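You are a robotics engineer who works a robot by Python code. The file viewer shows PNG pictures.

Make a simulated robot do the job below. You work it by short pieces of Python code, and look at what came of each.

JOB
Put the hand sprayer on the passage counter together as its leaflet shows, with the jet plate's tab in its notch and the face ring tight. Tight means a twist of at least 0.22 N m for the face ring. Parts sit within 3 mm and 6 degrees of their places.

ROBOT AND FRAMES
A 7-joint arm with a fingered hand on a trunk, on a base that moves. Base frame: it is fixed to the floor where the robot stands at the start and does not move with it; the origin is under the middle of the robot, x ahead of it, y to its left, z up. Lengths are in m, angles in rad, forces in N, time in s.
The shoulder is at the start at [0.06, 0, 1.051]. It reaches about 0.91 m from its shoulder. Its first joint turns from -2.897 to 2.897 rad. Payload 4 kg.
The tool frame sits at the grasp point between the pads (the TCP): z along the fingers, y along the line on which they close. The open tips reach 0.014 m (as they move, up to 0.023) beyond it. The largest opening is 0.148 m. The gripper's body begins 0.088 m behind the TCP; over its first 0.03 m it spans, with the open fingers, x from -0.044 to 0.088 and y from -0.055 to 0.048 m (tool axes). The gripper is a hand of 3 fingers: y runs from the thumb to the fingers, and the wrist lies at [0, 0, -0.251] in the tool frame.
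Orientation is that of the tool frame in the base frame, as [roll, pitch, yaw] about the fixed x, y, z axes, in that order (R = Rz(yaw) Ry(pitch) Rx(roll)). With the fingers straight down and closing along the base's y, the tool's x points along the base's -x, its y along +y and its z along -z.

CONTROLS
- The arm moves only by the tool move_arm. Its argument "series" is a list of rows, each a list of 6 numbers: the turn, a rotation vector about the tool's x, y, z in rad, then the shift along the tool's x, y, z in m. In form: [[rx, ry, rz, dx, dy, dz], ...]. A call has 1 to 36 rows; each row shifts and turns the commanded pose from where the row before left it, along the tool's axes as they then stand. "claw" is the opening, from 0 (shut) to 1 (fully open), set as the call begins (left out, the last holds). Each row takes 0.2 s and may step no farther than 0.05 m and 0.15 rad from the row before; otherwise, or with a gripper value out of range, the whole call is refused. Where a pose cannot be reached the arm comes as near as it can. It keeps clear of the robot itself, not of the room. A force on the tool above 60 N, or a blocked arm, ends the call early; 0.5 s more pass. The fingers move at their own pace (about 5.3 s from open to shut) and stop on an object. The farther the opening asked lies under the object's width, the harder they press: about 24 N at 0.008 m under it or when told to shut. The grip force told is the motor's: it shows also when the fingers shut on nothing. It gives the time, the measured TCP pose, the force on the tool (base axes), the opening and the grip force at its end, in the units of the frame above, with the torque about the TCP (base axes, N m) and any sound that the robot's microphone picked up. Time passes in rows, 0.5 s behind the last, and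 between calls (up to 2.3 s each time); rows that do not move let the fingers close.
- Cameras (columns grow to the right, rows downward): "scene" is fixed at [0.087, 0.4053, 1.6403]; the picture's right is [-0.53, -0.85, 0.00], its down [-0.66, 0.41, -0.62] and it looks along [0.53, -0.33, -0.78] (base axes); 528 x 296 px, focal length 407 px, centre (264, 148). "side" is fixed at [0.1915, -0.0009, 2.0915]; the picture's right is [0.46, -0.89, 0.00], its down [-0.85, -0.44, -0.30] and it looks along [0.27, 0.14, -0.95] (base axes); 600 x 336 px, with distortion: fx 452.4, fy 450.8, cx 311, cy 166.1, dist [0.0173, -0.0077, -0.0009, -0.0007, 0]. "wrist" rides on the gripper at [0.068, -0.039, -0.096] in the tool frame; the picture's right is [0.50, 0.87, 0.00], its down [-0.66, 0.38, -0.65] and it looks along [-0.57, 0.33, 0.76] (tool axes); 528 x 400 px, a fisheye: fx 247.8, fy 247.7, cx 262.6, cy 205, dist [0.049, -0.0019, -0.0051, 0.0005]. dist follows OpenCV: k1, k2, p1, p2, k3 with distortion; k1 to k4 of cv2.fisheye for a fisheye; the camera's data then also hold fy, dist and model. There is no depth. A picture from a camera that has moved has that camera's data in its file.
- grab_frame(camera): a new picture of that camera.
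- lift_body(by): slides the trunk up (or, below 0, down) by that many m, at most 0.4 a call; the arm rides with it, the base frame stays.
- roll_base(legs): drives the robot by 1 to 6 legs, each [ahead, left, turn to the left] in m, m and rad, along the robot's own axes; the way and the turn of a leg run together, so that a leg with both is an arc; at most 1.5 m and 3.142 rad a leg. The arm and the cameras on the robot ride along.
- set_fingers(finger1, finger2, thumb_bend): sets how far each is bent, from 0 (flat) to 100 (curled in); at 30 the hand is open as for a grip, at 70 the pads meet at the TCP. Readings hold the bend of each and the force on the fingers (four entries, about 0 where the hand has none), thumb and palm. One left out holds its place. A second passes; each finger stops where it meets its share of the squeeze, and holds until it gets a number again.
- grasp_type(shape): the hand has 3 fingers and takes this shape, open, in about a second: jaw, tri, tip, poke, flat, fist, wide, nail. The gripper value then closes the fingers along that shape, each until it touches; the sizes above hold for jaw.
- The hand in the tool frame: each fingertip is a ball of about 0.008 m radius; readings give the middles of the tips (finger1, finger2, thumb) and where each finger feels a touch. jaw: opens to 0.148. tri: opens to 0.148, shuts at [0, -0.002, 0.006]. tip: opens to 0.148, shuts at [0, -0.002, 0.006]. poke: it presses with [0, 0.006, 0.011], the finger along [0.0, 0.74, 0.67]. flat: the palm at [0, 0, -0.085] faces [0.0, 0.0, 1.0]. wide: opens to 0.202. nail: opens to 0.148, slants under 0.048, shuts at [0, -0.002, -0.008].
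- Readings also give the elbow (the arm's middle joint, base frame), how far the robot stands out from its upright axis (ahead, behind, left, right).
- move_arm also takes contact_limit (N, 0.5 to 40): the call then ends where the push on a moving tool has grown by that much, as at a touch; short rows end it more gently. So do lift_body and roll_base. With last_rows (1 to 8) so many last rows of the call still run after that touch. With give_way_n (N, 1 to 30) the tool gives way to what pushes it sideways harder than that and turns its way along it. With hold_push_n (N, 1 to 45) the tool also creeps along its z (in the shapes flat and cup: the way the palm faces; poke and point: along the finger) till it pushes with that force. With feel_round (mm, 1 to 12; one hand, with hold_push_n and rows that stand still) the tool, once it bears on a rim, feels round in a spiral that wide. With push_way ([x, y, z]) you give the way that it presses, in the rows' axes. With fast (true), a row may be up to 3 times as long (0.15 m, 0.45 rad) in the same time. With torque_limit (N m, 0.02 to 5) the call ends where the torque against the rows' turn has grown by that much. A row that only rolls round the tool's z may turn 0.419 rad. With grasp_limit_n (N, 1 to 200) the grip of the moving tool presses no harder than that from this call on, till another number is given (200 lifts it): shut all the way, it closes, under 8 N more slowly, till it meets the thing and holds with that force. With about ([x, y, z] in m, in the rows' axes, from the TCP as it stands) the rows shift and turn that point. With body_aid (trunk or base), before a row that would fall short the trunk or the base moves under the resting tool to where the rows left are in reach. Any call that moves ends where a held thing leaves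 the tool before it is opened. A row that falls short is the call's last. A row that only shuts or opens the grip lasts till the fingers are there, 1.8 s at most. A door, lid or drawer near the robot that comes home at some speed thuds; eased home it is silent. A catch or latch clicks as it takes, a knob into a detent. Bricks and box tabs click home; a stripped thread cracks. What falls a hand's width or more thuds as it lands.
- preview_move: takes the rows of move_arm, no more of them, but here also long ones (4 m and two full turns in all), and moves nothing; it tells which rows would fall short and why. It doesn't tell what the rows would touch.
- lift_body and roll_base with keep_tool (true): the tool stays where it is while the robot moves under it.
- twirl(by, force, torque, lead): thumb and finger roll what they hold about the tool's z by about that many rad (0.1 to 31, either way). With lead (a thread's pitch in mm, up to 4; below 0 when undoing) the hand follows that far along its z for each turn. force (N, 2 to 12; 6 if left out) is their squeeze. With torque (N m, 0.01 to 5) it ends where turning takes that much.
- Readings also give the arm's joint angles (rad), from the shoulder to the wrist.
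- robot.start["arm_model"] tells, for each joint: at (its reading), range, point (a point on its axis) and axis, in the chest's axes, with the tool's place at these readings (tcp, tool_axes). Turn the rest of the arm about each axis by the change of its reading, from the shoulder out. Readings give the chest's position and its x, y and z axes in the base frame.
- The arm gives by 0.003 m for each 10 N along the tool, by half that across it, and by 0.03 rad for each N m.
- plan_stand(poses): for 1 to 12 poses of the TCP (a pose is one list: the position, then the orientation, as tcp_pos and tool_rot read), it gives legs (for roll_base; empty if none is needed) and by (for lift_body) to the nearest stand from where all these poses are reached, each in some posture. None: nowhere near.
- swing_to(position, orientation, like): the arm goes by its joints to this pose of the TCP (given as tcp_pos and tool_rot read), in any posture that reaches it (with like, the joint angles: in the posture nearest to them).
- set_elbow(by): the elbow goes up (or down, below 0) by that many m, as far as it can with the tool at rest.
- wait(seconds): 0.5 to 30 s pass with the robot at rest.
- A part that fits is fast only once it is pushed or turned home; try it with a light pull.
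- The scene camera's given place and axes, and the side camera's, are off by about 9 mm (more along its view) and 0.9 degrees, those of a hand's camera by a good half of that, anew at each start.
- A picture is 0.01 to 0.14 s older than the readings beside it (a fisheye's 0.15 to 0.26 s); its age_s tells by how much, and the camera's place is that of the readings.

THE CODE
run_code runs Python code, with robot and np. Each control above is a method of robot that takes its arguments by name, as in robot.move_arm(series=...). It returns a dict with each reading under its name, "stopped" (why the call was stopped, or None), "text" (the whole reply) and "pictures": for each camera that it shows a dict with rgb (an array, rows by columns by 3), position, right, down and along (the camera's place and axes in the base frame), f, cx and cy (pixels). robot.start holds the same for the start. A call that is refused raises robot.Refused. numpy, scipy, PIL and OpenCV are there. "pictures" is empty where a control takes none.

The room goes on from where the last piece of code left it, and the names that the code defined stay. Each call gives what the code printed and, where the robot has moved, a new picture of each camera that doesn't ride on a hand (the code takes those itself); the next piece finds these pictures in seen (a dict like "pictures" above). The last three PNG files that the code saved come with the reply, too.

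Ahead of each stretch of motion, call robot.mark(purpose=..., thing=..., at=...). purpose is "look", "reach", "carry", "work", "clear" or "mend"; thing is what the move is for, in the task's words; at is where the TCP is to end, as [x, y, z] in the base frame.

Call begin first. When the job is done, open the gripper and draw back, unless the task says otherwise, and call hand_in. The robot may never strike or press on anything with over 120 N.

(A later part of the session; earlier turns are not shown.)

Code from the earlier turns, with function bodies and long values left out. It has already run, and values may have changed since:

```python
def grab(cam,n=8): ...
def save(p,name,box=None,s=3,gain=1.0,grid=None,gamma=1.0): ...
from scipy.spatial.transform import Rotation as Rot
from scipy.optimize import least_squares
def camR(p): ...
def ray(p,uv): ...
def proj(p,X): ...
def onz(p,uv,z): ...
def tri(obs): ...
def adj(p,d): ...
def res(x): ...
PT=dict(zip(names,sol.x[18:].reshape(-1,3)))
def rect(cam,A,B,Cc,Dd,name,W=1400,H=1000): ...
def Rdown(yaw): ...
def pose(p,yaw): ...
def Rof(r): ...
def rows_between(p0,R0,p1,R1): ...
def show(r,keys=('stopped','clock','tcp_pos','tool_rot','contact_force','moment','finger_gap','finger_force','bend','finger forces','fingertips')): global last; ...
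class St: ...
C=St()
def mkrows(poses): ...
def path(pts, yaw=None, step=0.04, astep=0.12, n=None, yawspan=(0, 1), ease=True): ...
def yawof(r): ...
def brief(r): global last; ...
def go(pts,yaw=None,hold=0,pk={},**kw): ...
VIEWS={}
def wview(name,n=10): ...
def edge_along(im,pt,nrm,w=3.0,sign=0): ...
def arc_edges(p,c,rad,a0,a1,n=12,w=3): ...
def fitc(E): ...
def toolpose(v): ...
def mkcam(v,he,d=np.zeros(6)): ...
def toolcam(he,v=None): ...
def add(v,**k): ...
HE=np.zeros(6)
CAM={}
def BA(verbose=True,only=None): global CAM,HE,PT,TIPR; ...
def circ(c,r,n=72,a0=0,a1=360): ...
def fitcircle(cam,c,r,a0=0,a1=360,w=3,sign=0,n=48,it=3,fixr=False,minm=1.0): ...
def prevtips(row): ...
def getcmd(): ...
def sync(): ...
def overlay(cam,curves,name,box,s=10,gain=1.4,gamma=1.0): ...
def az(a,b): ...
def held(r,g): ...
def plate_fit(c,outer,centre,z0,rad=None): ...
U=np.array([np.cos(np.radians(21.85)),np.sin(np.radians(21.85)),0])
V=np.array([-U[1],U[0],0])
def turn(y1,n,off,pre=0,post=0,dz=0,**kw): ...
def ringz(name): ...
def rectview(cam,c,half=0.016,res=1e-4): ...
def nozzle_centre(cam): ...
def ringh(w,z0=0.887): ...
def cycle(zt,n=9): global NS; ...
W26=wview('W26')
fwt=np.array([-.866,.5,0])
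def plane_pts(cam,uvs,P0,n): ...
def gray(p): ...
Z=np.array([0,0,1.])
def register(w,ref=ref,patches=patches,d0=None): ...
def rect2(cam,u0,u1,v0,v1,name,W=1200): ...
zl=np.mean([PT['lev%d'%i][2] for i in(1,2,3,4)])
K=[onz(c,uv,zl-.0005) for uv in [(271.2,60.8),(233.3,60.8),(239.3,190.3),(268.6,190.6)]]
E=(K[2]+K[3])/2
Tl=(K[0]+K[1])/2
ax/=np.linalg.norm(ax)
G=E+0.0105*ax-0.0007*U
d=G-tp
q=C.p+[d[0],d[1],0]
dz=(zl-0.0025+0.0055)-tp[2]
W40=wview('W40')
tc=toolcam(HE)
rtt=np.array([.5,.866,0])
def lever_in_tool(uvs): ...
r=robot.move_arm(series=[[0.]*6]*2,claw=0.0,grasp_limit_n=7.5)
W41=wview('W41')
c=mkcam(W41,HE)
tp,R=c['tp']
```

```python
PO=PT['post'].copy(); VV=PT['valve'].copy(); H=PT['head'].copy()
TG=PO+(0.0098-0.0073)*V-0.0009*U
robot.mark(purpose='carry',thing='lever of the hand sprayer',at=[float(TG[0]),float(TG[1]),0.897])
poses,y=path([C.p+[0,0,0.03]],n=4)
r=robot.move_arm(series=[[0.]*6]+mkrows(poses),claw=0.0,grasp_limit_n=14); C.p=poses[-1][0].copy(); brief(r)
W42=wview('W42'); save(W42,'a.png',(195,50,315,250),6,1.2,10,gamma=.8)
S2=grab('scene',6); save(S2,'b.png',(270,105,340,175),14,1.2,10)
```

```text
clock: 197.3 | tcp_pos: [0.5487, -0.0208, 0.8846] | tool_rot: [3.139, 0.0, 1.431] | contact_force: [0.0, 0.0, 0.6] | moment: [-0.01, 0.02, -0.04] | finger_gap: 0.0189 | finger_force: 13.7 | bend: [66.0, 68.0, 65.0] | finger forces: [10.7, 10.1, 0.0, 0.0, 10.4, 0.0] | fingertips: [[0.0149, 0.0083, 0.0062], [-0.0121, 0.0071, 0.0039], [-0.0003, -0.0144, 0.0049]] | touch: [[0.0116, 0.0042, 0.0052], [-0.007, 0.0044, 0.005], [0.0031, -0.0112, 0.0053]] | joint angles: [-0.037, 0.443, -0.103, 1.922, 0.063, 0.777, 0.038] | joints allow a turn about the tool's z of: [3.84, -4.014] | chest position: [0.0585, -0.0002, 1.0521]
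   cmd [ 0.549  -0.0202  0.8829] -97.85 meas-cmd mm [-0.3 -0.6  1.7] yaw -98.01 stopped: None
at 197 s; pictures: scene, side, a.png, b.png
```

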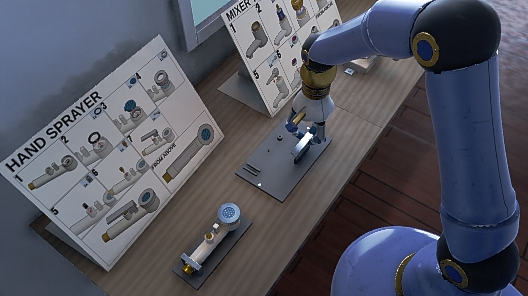

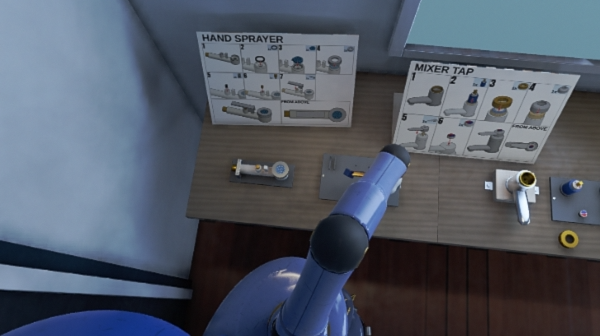

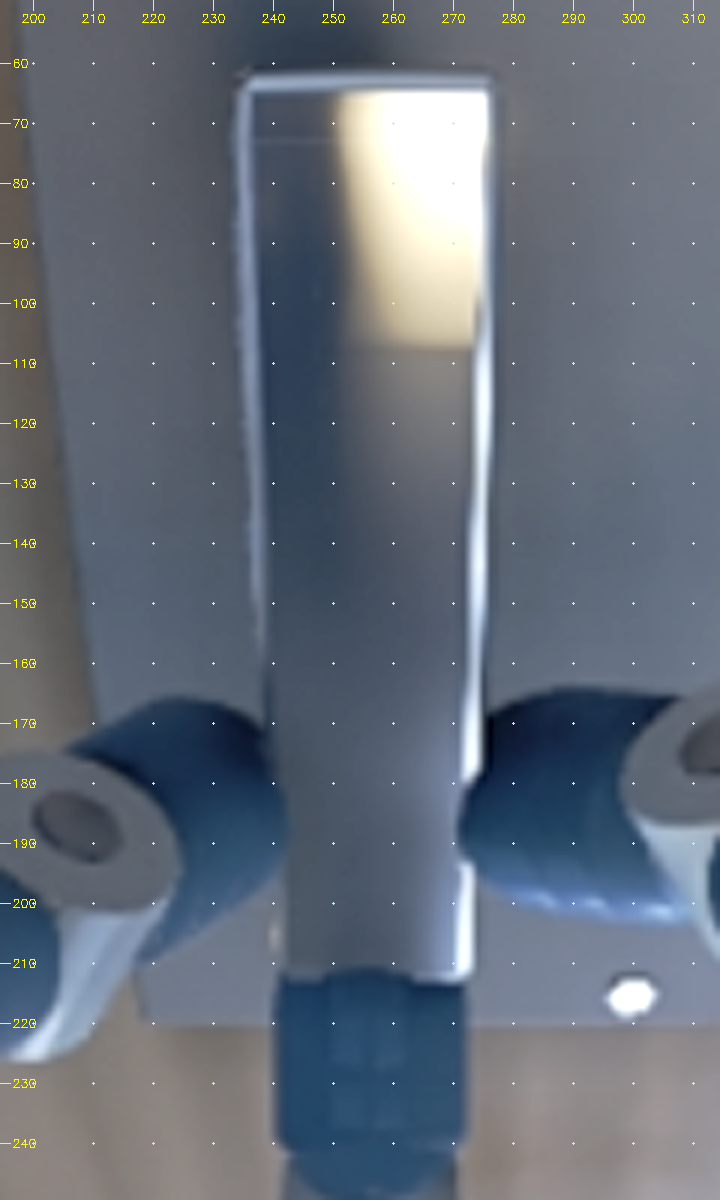

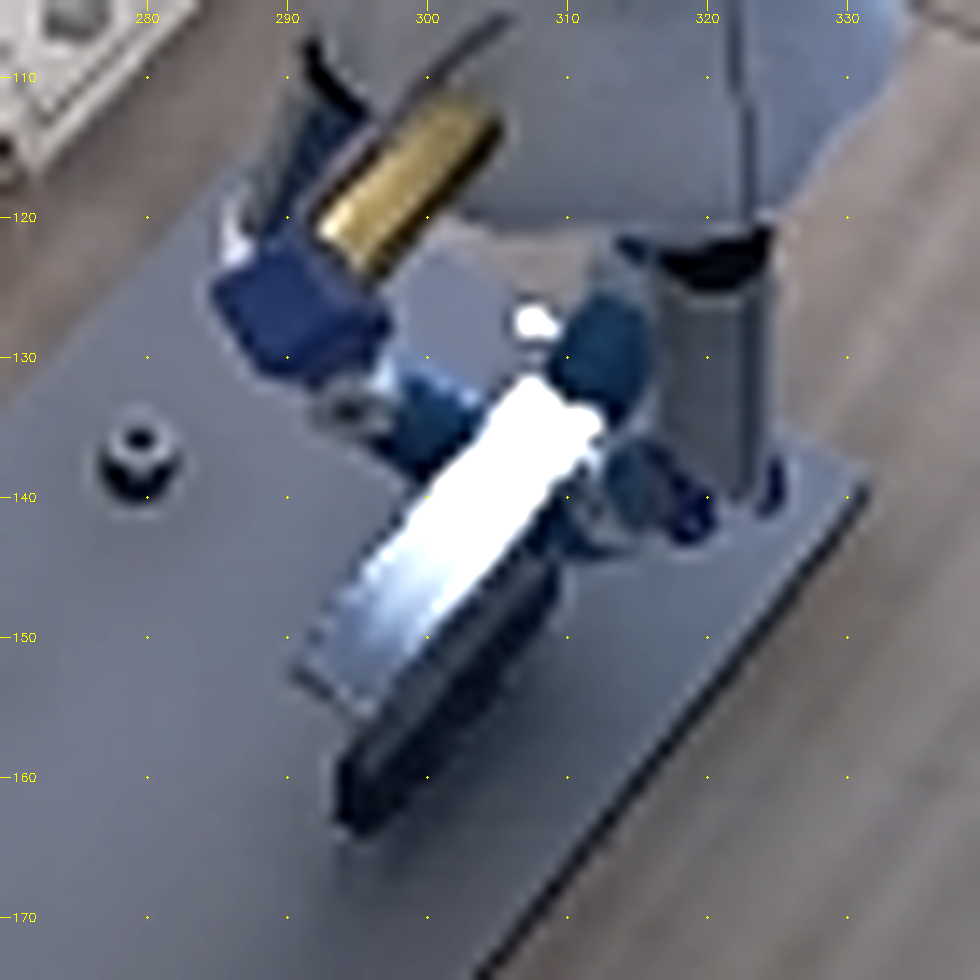

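```python
C.tilt=0.0
def gol(pts,yaw=None,tilt=None,hold=0,pre=0,pk={},**kw):
    poses,y=path(pts,yaw,**pk); t1=C.tilt if tilt is None else tilt; n=len(poses)
    poses=[(p,Rot.from_rotvec(np.radians(C.tilt+(t1-C.tilt)*min(1,(i+1)/n/0.8))*U).as_matrix()@R) for i,(p,R) in enumerate(poses)]
    r=robot.move_arm(series=[[0.]*6]*pre+mkrows(poses)+[[0.]*6]*hold,**kw)
    C.p,C.R,C.yaw,C.tilt=poses[-1][0].copy(),poses[-1][1],y,t1
    brief(r); return r
lever_in_tool([(277.3,61.5),(233.5,61.8),(239.8,212.6),(273.4,212.9)])
TG=PO+(0.0095-0.0073)*V-0.0008*U; q=np.array([TG[0],TG[1],0])+[0.0004,-0.0005,0]
r=gol([[C.p[0],C.p[1],0.945],q+[0,0,0.96],q+[0,0,0.9175]],yaw=-98.1,tilt=2.4,hold=1,pk=dict(step=0.027))
W43=wview('W43'); c=mkcam(W43,HE); tp,R=c['tp']; print(tp)
save(W43,'a.png',(195,20,315,250),5,1.2,10,gamma=.8); save(W43,'b.png',None,2.5,1.1,20)
```

```text
top z 0.0 len 74.2 w 15.87 17.6 end fw,right 7.4 0.8 tail -66.8 1.4
top z 0.001 len 75.0 w 16.04 17.79 end fw,right 8.4 0.8 tail -66.7 1.4
top z 0.002 len 75.8 w 16.2 17.97 end fw,right 9.3 0.7 tail -66.5 1.4
top z 0.003 len 76.6 w 16.37 18.16 end fw,right 10.2 0.7 tail -66.4 1.3
top z 0.004 len 77.4 w 16.54 18.34 end fw,right 11.1 0.7 tail -66.2 1.3
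clock: 201.8 | tcp_pos: [0.454, 0.284, 0.9194] | tool_rot: [-3.122, -0.033, 1.428] | contact_force: [-0.6, -0.3, 0.3] | moment: [-0.04, 0.01, 0.0] | finger_gap: 0.0194 | finger_force: 9.5 | bend: [66.0, 67.0, 65.0] | finger forces: [9.6, 5.8, 0.0, 0.0, 10.0, 0.0] | fingertips: [[0.0147, 0.0079, 0.005], [-0.0117, 0.0068, 0.005], [0.0, -0.0162, 0.0055]] | touch: [[0.0116, 0.004, 0.005], [-0.0079, 0.0044, 0.0053], [0.0028, -0.0109, 0.0056]] | joint angles: [-0.597, 0.401, 0.103, 1.859, -0.007, 0.871, 0.841] | joints allow a turn about the tool's z of: [2.967, -4.712] | chest position: [0.0585, -0.0002, 1.0521]
   cmd [0.454  0.285  0.9175] -98.1 meas-cmd mm [-0.  -1.   1.9] yaw -98.18 stopped: None
[0.4543 0.2838 0.9186]
at 202 s; pictures: scene, side, a.png, b.png
```

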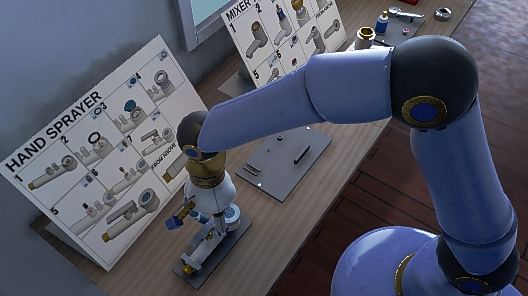

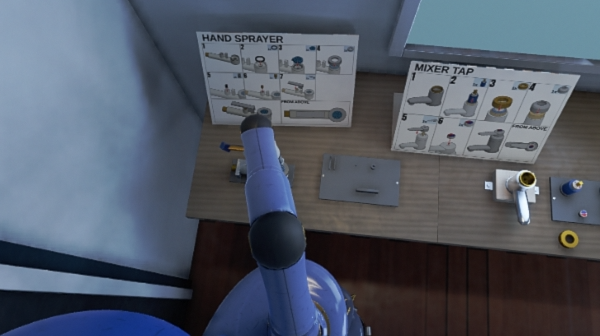

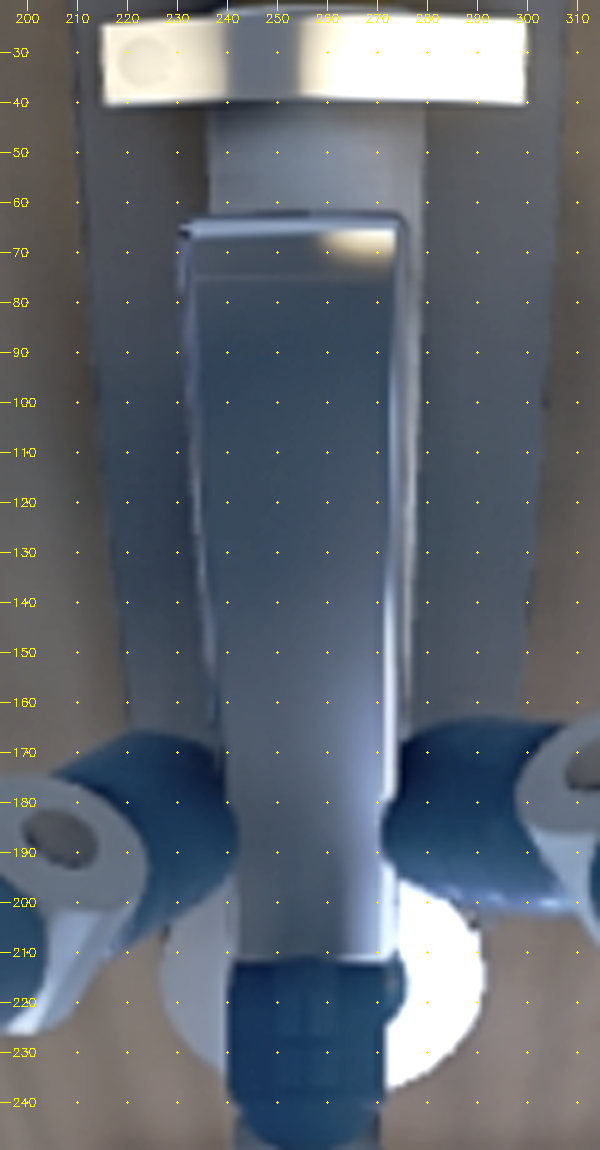

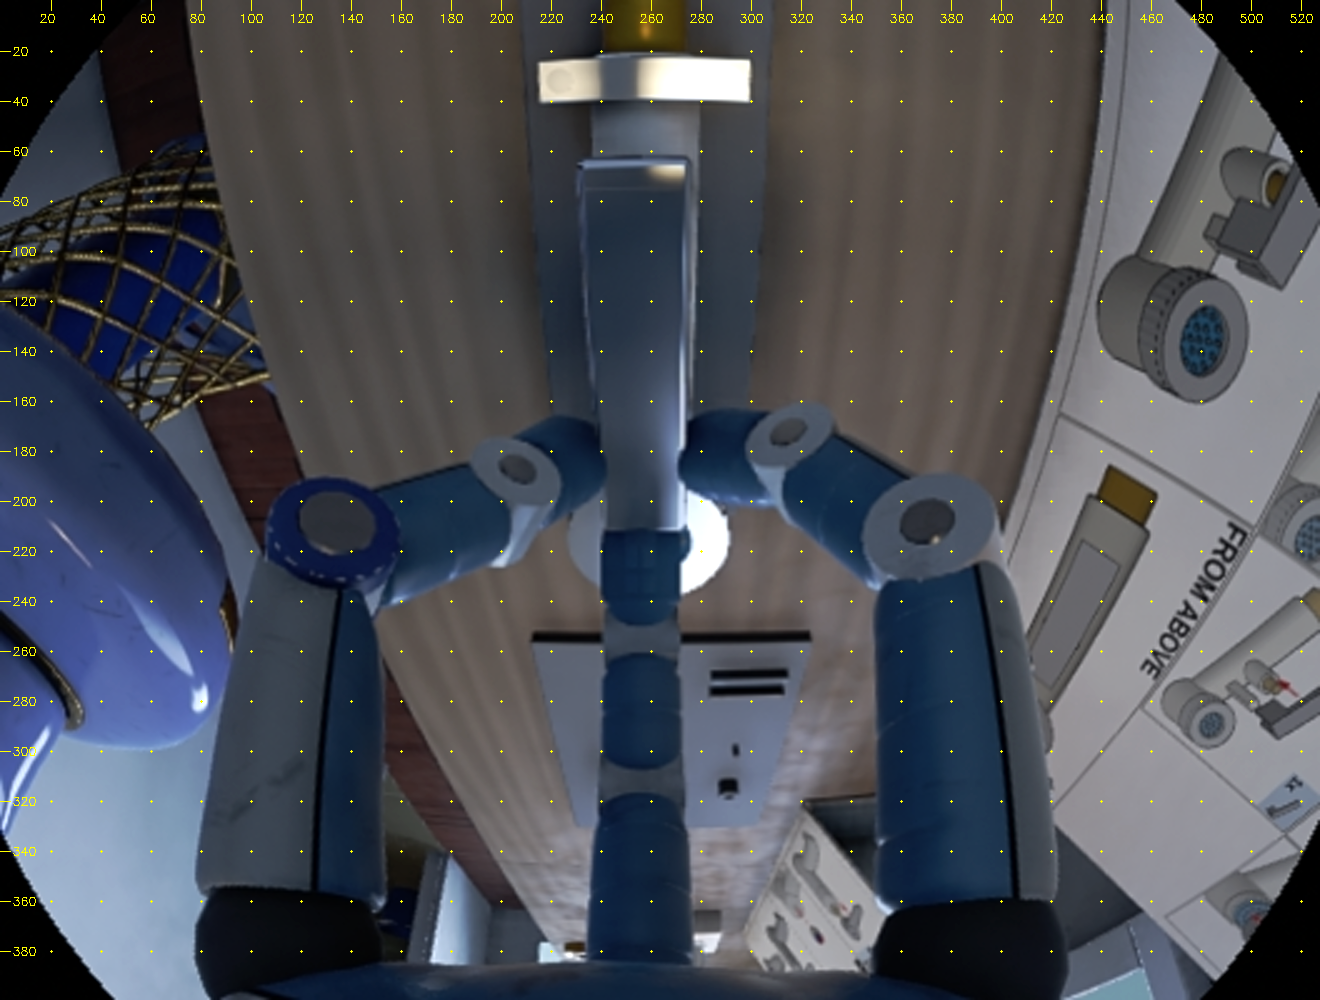

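```python
save(W43,'a.png',(205,12,310,100),11,1.2,10,gamma=.7); save(W43,'b.png',(205,150,330,265),10,1.2,10,gamma=.7)
def fit2arc(cam,c0,r,arcs,w=2):
    im=cam['rgb'].astype(float); c0=np.array(c0,float)
    for k in range(3):
        X=[]
        for a0,a1 in arcs:
            P=proj(cam,circ(c0,r,14,a0,a1)); Q=proj(cam,circ(c0,r+1e-4,14,a0,a1)); N=Q-P; N/=np.linalg.norm(N,axis=1)[:,None]
            X+=[onz(cam,edge_along(im,p,nn,w)[0],c0[2])[:2] for p,nn in zip(P,N)]
        X=np.array(X); s=least_squares(lambda x:(np.linalg.norm(X-x[:2],axis=1)-x[2])/2e-4,[c0[0],c0[1],r],loss='cauchy',x_scale=1e-3); c0[:2]=s.x[:2]; r=s.x[2]
    return c0,r
rc,rr=fit2arc(c,onz(c,(259,216),.8815),.0237,[(-40,60),(165,260)]); print(rc,rr,(rc-H)@U,(rc-H)@V)
S3=grab('scene',6); save(S3,'c.png',(175,190,255,280),12,1.2,10)
```

```text
[0.4715 0.2445 0.8815] 0.023489108281098563 0.0006209294768111487 -0.0013186204411620337
at 202 s; pictures: a.png, b.png, c.png
```

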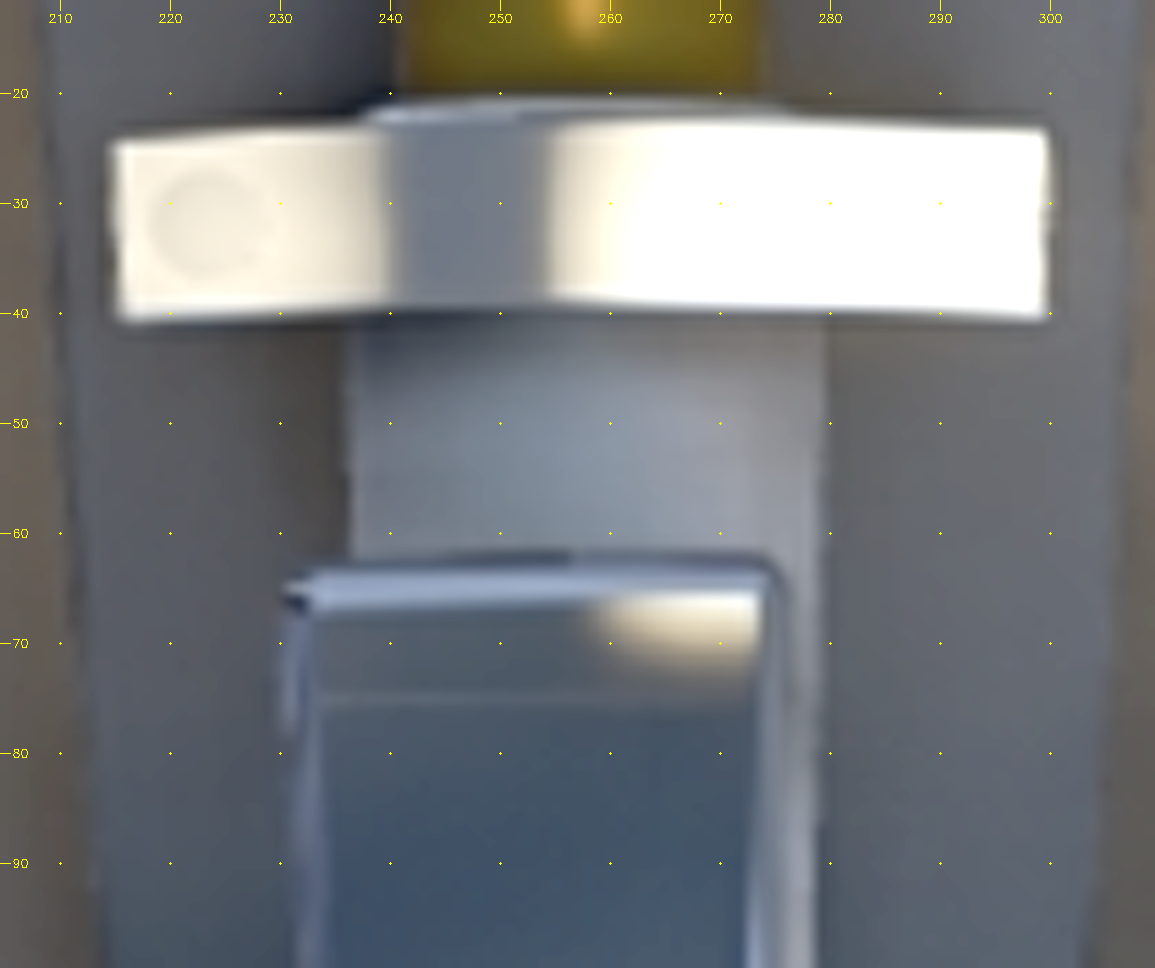

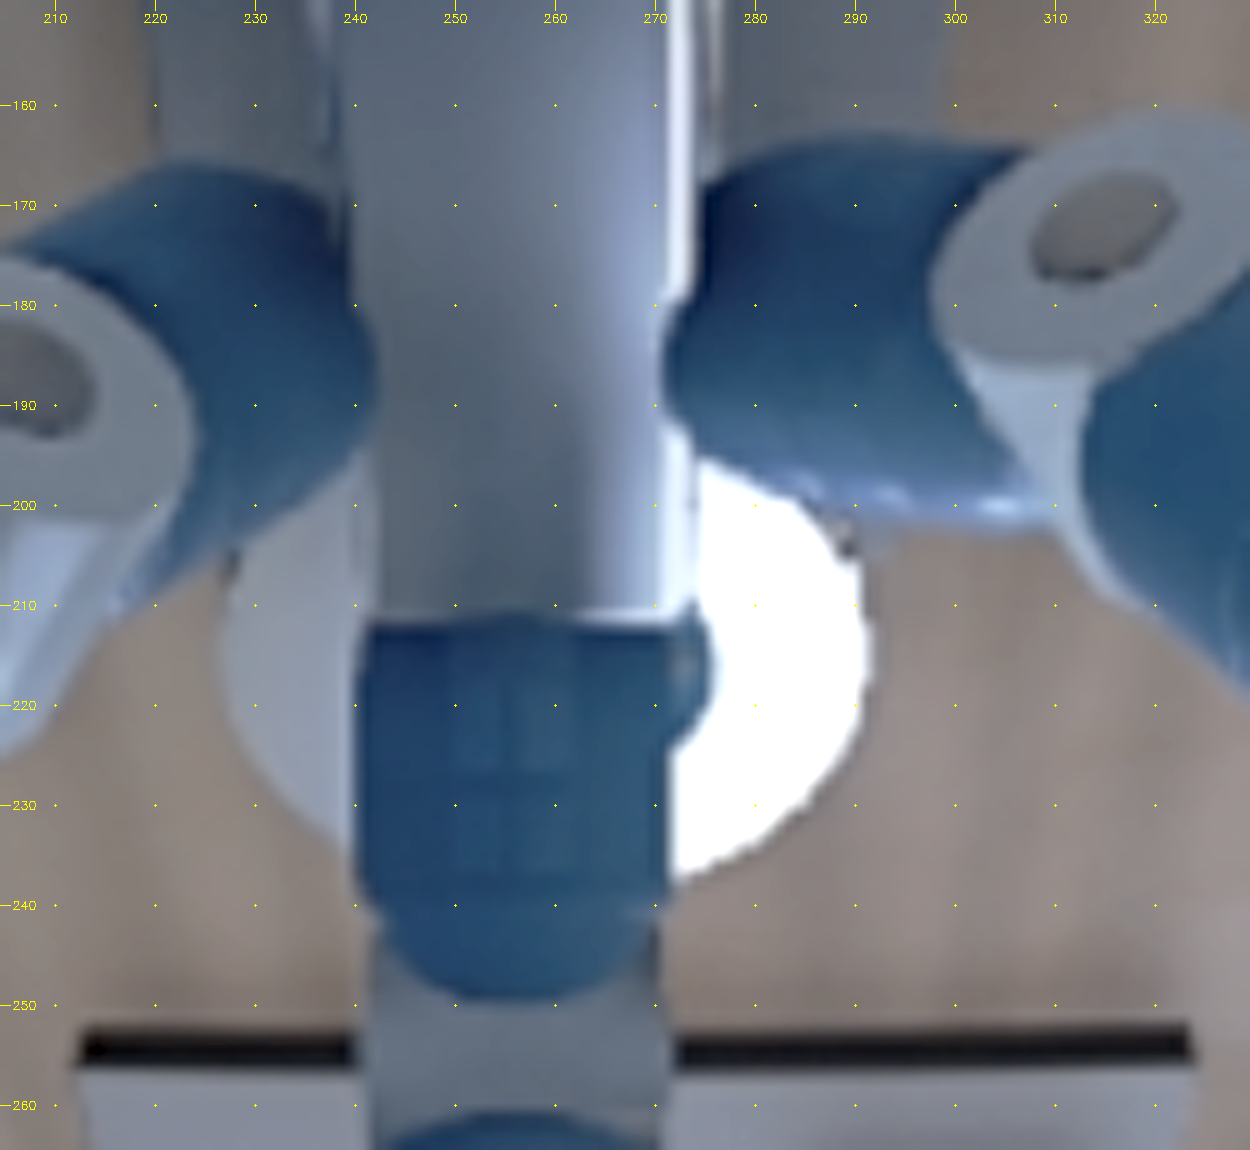

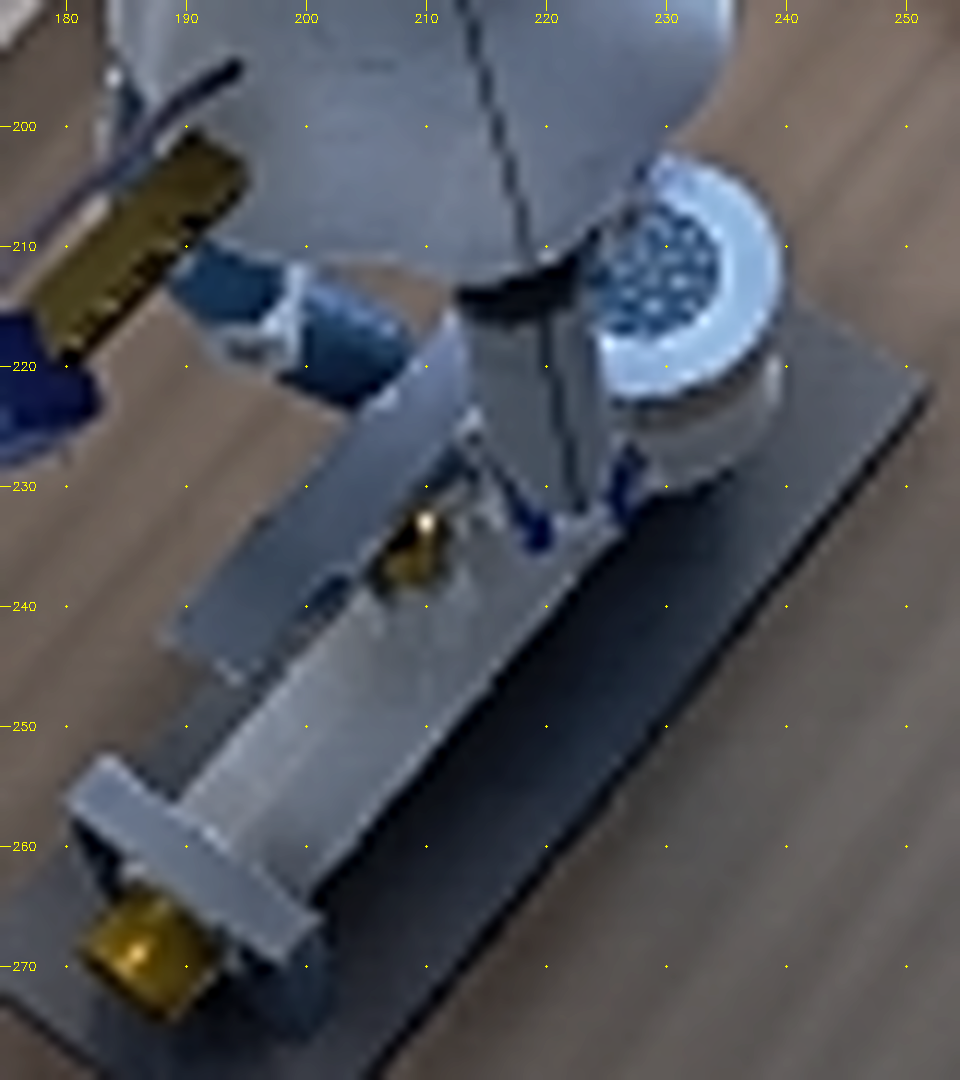

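```python
add('W43',cl1=(215.3,40.9),cl2=(299.7,40.6),cl3=(299.7,23.3),cl4=(214.6,24.4),tFL=(212,256.3),tBL=(324,256),ringtop=tuple(proj(c,rc)))
add('S',cl1=(201.3,265.6),cl2=(183.3,252.2),cl3=(179.8,256),cl4=(198,269.8),ringtop=(228.6,212.2))
save(W26,'a.png',(305,70,385,170),10,1.2,5,gamma=.8)
c26=CAM['W26']
save(VIEWS['W34'],'b.png',(305,70,385,170),10,1.2,5,gamma=.8)
```

```text
at 202 s; pictures: a.png, b.png
```

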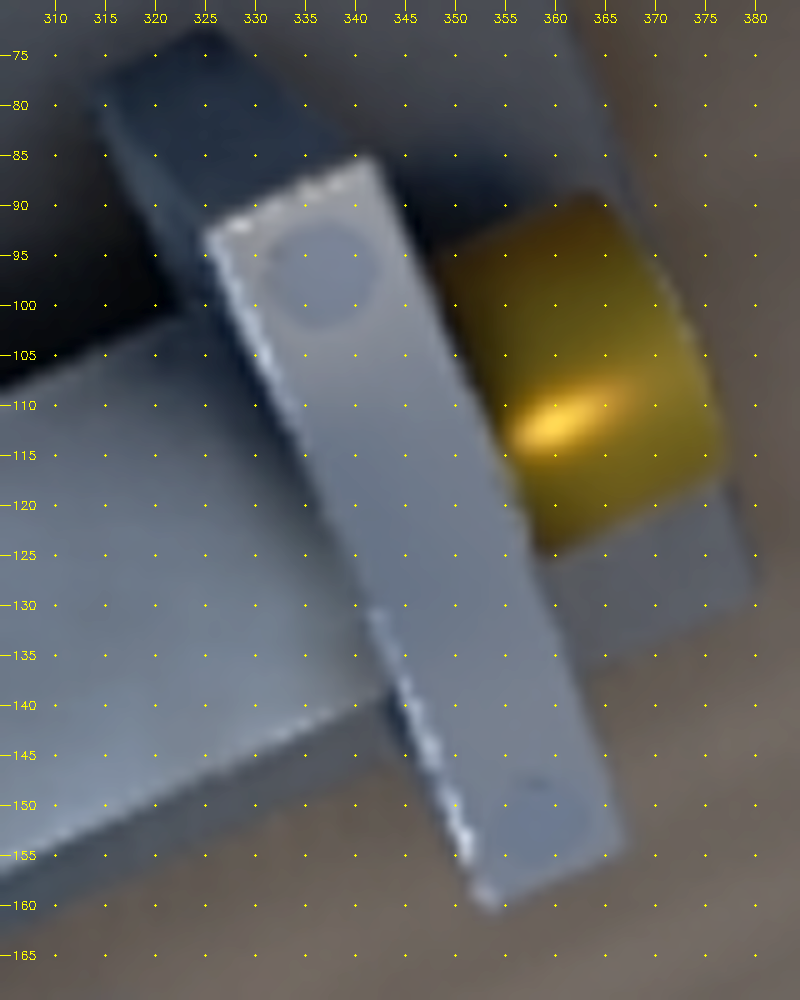

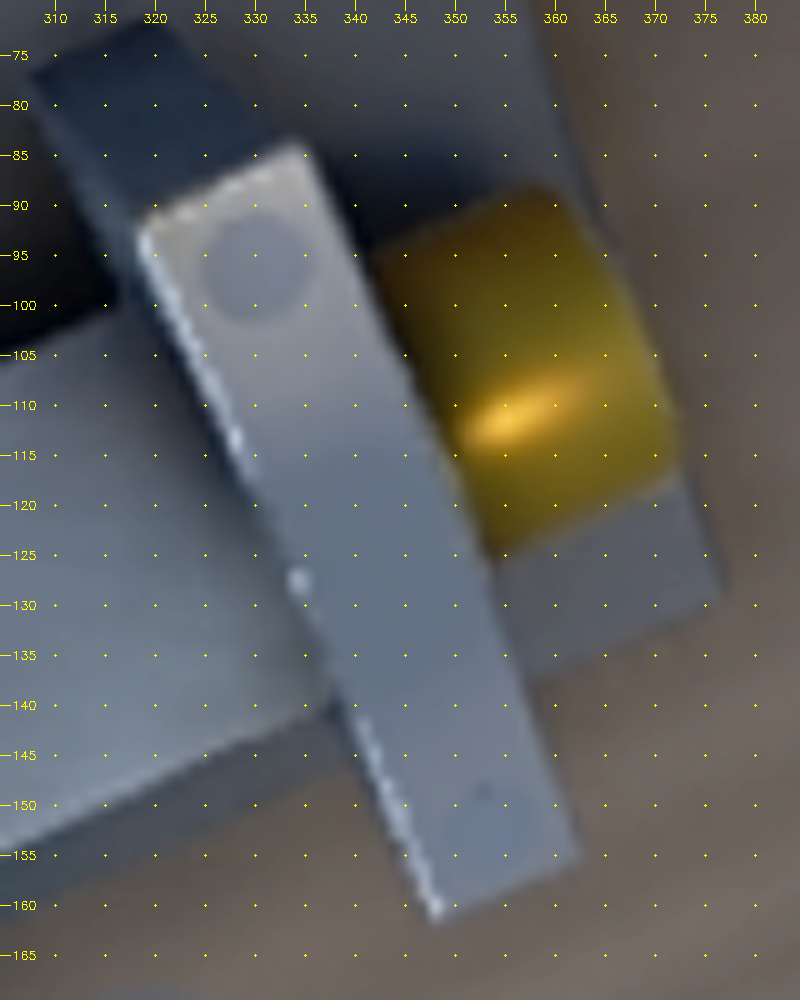

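```python
add('W26',cl1=(325.2,92.5),cl2=(353,161),cl3=(367.5,154.5),cl4=(341.7,85))
BA(verbose=False,only=['cl1','cl2','cl3','cl4','ringtop','head','post','valve'])
c=CAM['W43']; tp,R=c['tp']; PO=PT['post'].copy(); H=PT['head'].copy(); VV=PT['valve'].copy(); print('tcp',tp)
CLc=np.mean([PT['cl%d'%i] for i in(1,2,3,4)],0)
for n,x in(('clamp',CLc),('ring',PT['ringtop']),('head',H),('valve',VV),('tcp',tp)): print(n,round((x-PO)@U*1e3,2),round((x-PO)@V*1e3,2),x[2])
LL,LW=0.0744,0.0172
def lever_fit(c,uvs,ztool=0.002):
    tp,R=c['tp']; B=np.array([U,V,Z]).T
    M=np.array([[LW/2,LL,-.0005],[-LW/2,LL,-.0005],[-LW/2,0,-.0005],[LW/2,0,-.0005]])
    def f(x):
        X=PO+(Rot.from_rotvec(x[3:]).apply(M)+x[:3])@B.T
        return np.r_[(proj(c,X)-np.array(uvs)).ravel()/.3,(x[2]+PO[2]-(tp[2]-ztool))/.001,x[3]/.03,x[4]/.02]
    s=least_squares(f,[0,-.007,tp[2]-PO[2],0,0,0],x_scale=1e-3)
    print('end (u,v,z) mm',np.round(s.x[:3]*1e3,2),'pitch,roll,yaw',np.round(np.degrees(s.x[3:]),2),'cost',round(s.cost,1)); return s.x
LUV=[(275.5,61.8),(230.2,63.3),(240.2,212),(273.6,211.8)]
x=lever_fit(c,LUV)
```

```text
HE [ 0.0041  0.0019  0.0015 -0.004  -0.0024  0.0012] sd [0.0003 0.0003 0.0005 0.0012 0.0013 0.0012] tipr 0.008503655214615664 cost 176.2504437976194
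jet [0.5104 0.0895 0.8353] [0.3 0.3 0.7] {'S': 0.3, 'D': 0.1, 'W0': 0.5, 'W1': 0.4, 'W2': 0.2, 'W3': 0.3, 'W7': 1.3, 'W11': 0.3}
head [0.4704 0.2454 0.8753] [0.4 0.6 0.9] {'S': 0.3, 'D': 0.4, 'W0': 0.4, 'W7': 0.2, 'W10': 0.1}
lfBR [0.7006 0.1331 0.8228] [0.5 0.4 0.8] {'S': 0.8, 'D': 0.3, 'W0': 1.3, 'W1': 0.4, 'W2': 0.4, 'W3': 1.1, 'W11': 0.2, 'W17': 0.4, 'W19': 1.2, 'W26': 0.9}
mxBL [ 0.6894 -0.0052  0.8224] [0.5 0.5 0.8] {'S': 0.5, 'D': 0.7, 'W0': 0.9, 'W1': 0.2, 'W2': 0.7, 'W3': 1.0, 'W7': 0.8, 'W17': 1.6, 'W19': 0.4}
valve [0.4466 0.305  0.8783] [0.3 0.4 0.8] {'S': 0.1, 'D': 0.3, 'W7': 0.5, 'W8': 0.1, 'W10': 0.2, 'W13': 0.2, 'W19': 0.4, 'W26': 0.3}
post [0.4552 0.2836 0.8881] [0.3 0.4 0.9] {'S': 0.1, 'D': 0.0, 'W7': 0.1, 'W8': 0.3, 'W10': 0.3, 'W13': 0.2, 'W19': 0.6}
lev3 [ 0.5454 -0.0321  0.8494] [0.4 0.4 0.7] {'S': 0.3, 'D': 0.5, 'W0': 0.2, 'W2': 1.1, 'W3': 0.3, 'W7': 0.8, 'W22': 0.4, 'W30': 1.7, 'W39': 1.2}
cl1 [0.405  0.3452 0.8636] [0.5 0.5 1.3] {'W43': 0.2, 'S': 0.2, 'W26': 0.2}
cl2 [0.4496 0.3627 0.8634] [0.7 0.5 1.3] {'W43': 0.0, 'S': 0.1, 'W26': 0.0}
cl3 [0.4455 0.3719 0.8638] [0.7 0.6 1.3] {'W43': 0.1, 'S': 0.2, 'W26': 0.1}
cl4 [0.4014 0.3543 0.8634] [0.5 0.5 1.3] {'W43': 0.2, 'S': 0.2, 'W26': 0.2}
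ringtop [0.4711 0.2447 0.8805] [0.8 1.2 1.7] {'W43': 0.0, 'S': 0.1}
tcp [0.4535 0.2853 0.9192]
clamp 0.25 80.64 0.8635146261267624
ring 0.28 -42.02 0.8804854428780917
head -0.11 -41.14 0.8753107824191299
valve 0.05 23.02 0.8782600943600644
tcp -0.86 2.21 0.9191747894705801
end (u,v,z) mm [-0.   -6.21 29.  ] pitch,roll,yaw [0.27 0.12 0.42] cost 4.1
at 202 s; pictures: none, as the robot has not moved
```

```python
q=C.p+0.0003*U-0.0011*V
r=gol([q-[0,0,.003],q-[0,0,.006],q-[0,0,.0235]],yaw=C.yaw-0.45,contact_limit=3,hold=1,pk=dict(step=0.002,ease=False,yawspan=(0,.25)))
if r['stopped']: sync()
W44=wview('W44'); c=mkcam(W44,HE); tp,R=c['tp']; print(tp)
save(W44,'a.png',(200,10,315,105),10,1.2,10,gamma=.7); save(W44,'b.png',(200,160,335,280),9,1.2,10,gamma=.7)
```

```text
clock: 204.9 | tcp_pos: [0.4553, 0.2855, 0.8964] | tool_rot: [-3.122, -0.033, 1.418] | contact_force: [-0.8, 0.5, -0.2] | moment: [-0.04, 0.01, -0.04] | finger_gap: 0.0186 | finger_force: 14.2 | bend: [66.0, 68.0, 65.0] | finger forces: [12.4, 8.5, 0.1, 0.0, 13.1, 0.1] | fingertips: [[0.0147, 0.0079, 0.005], [-0.0111, 0.006, 0.005], [0.0, -0.0162, 0.0055]] | touch: [[0.013, 0.0034, 0.0052], [-0.007, 0.0044, 0.0043], [0.0032, -0.0116, 0.005]] | joint angles: [-0.6, 0.44, 0.099, 1.881, -0.009, 0.81, 0.85] | joints allow a turn about the tool's z of: [2.967, -4.712] | chest position: [0.0584, -0.0001, 1.052] | heard: snap | stopped in row 13: the force on the tool changed by as much as was asked; the commanded pose now lies on the row's line, as far along as the tool got
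   cmd [0.4547 0.2841 0.894 ] -98.55 meas-cmd mm [0.6 1.4 2.4] yaw -98.75 stopped: stopped in row 13: the force on the tool changed by as much as was asked; the commanded pose now lies on the row's line, as far along as the tool got
   synced cmd [0.4546 0.2847 0.8971]
[0.4547 0.2847 0.8962]
at 205 s; pictures: scene, side, a.png, b.png
```

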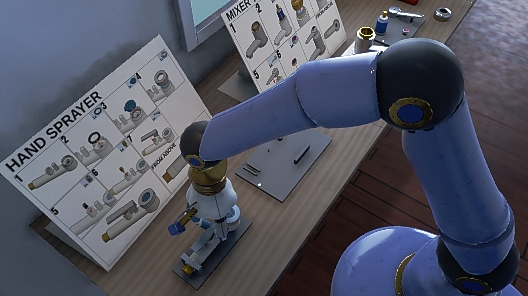

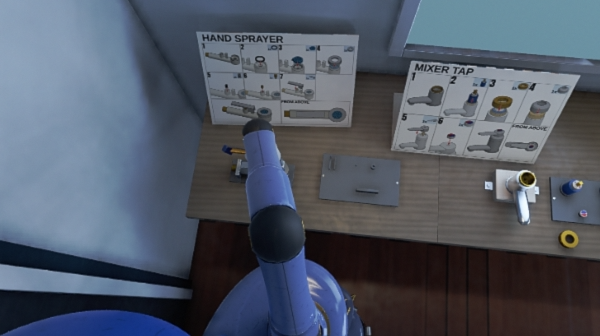

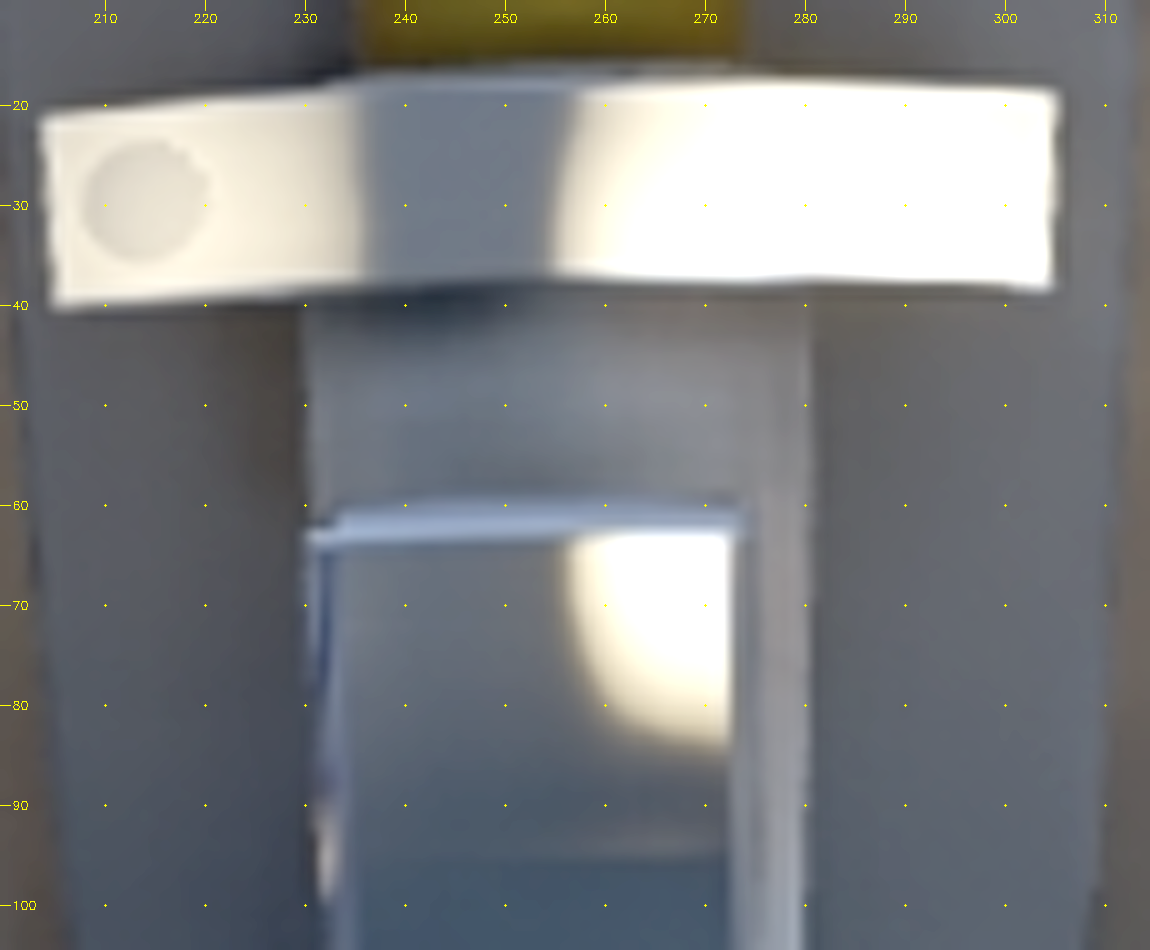

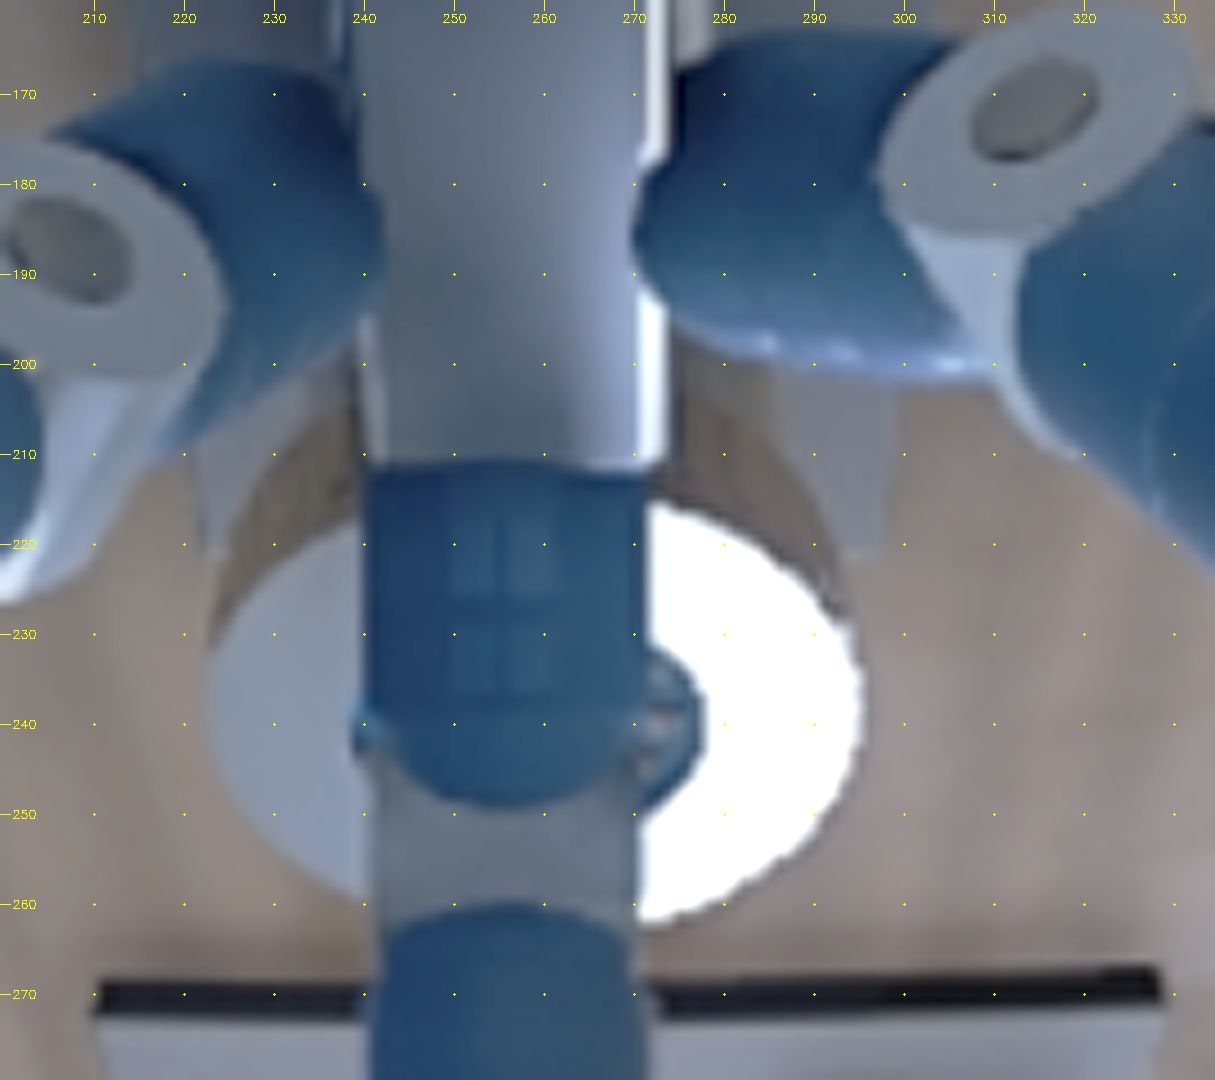

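```python
rc,rr=fit2arc(c,onz(c,(259,240),.8815),.0237,[(-40,80),(145,260)]); print(rc,rr)
add('W44',cl1=(204.6,40.6),cl2=(304.9,39),cl3=(305.6,18.5),cl4=(203.3,21.1),tFL=(209.8,272.8),tBL=(329,271.6),ringtop=tuple(proj(c,rc)),bFR=(222.2,221),bBR=(297.5,221))
robot.mark(purpose='work',thing='lever of the hand sprayer',at=[0.455,0.285,0.898])
r=gol([C.p+[0,0,0.004]],contact_limit=3,pk=dict(step=0.0005,ease=False))
sync()
```

```text
[0.472  0.2441 0.8815] 0.024059408001787363
clock: 206.3 | tcp_pos: [0.4552, 0.2859, 0.8967] | tool_rot: [-3.122, -0.033, 1.418] | contact_force: [-0.7, 0.0, -0.9] | moment: [-0.05, 0.0, 0.02] | finger_gap: 0.0182 | finger_force: 12.3 | bend: [66.0, 67.0, 65.0] | finger forces: [11.4, 7.5, 0.1, 0.0, 11.9, 0.1] | fingertips: [[0.0147, 0.0079, 0.005], [-0.0122, 0.0068, 0.0054], [0.0, -0.0162, 0.0055]] | touch: [[0.0115, 0.003, 0.0054], [-0.0079, 0.0042, 0.0058], [0.0029, -0.0111, 0.0044]] | joint angles: [-0.602, 0.44, 0.099, 1.881, -0.01, 0.812, 0.852] | joints allow a turn about the tool's z of: [2.967, -4.712] | chest position: [0.0585, -0.0002, 1.0521] | stopped in row 5: the force on the tool changed by as much as was asked; the commanded pose now lies on the row's line, as far along as the tool got
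   cmd [0.4546 0.2847 0.9011] -98.55 meas-cmd mm [ 0.6  1.2 -4.4] yaw -98.75 stopped: stopped in row 5: the force on the tool changed by as much as was asked; the commanded pose now lies on the row's line, as far along as the tool got
   synced cmd [0.4546 0.2848 0.8975]
at 206 s; pictures: scene, side
```

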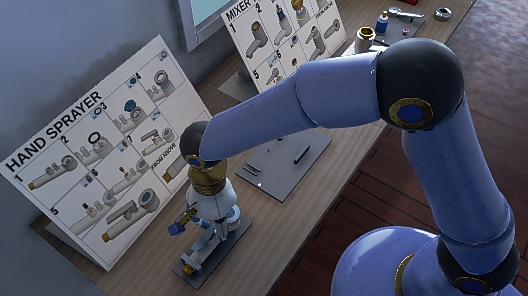

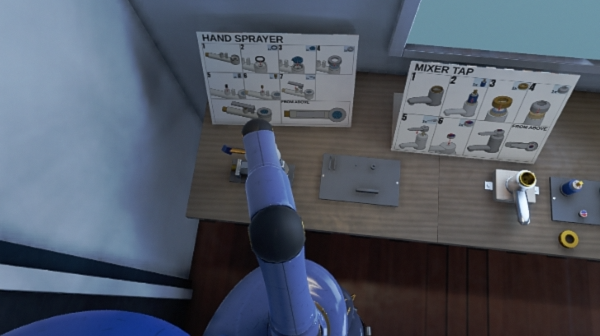

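```python
robot.mark(purpose='clear',thing='hand sprayer',at=[0.47,0.12,1.05])
p=C.p.copy()
poses=[(p+[0,0,h],C.R) for h in(0.0003,0.0012,0.003,0.008,0.018,0.030,0.038)]
r=robot.move_arm(series=mkrows(poses),claw=0.4); C.p=poses[-1][0].copy(); brief(r)
W45=wview('W45'); save(W45,'a.png',(195,10,325,250),5,1.2,10,gamma=.8); save(W45,'b.png',(205,15,310,105),11,1.2,5,gamma=.8); save(W45,'c.png',(215,135,305,235),11,1.2,5,gamma=.8)
```

```text
clock: 209.3 | tcp_pos: [0.4543, 0.2844, 0.9343] | tool_rot: [-3.122, -0.034, 1.418] | contact_force: [0.7, -0.2, -1.1] | moment: [-0.06, 0.02, -0.01] | finger_gap: 0.0582 | finger_force: 0.0 | bend: [54.0, 54.0, 54.0] | finger forces: [0.1, 0.0, 0.0, 0.0, 0.1, 0.0] | fingertips: [[0.0315, 0.0191, 0.0064], [-0.0335, 0.0196, 0.0059], [-0.0001, -0.0377, 0.0059]] | joint angles: [-0.595, 0.377, 0.103, 1.841, -0.003, 0.913, 0.846] | joints allow a turn about the tool's z of: [2.967, -4.712] | chest position: [0.0585, -0.0001, 1.0521]
   cmd [0.4546 0.2848 0.9355] -98.55 meas-cmd mm [-0.3 -0.4 -1.2] yaw -98.75 stopped: None
at 209 s; pictures: scene, side, a.png, b.png, c.png
```

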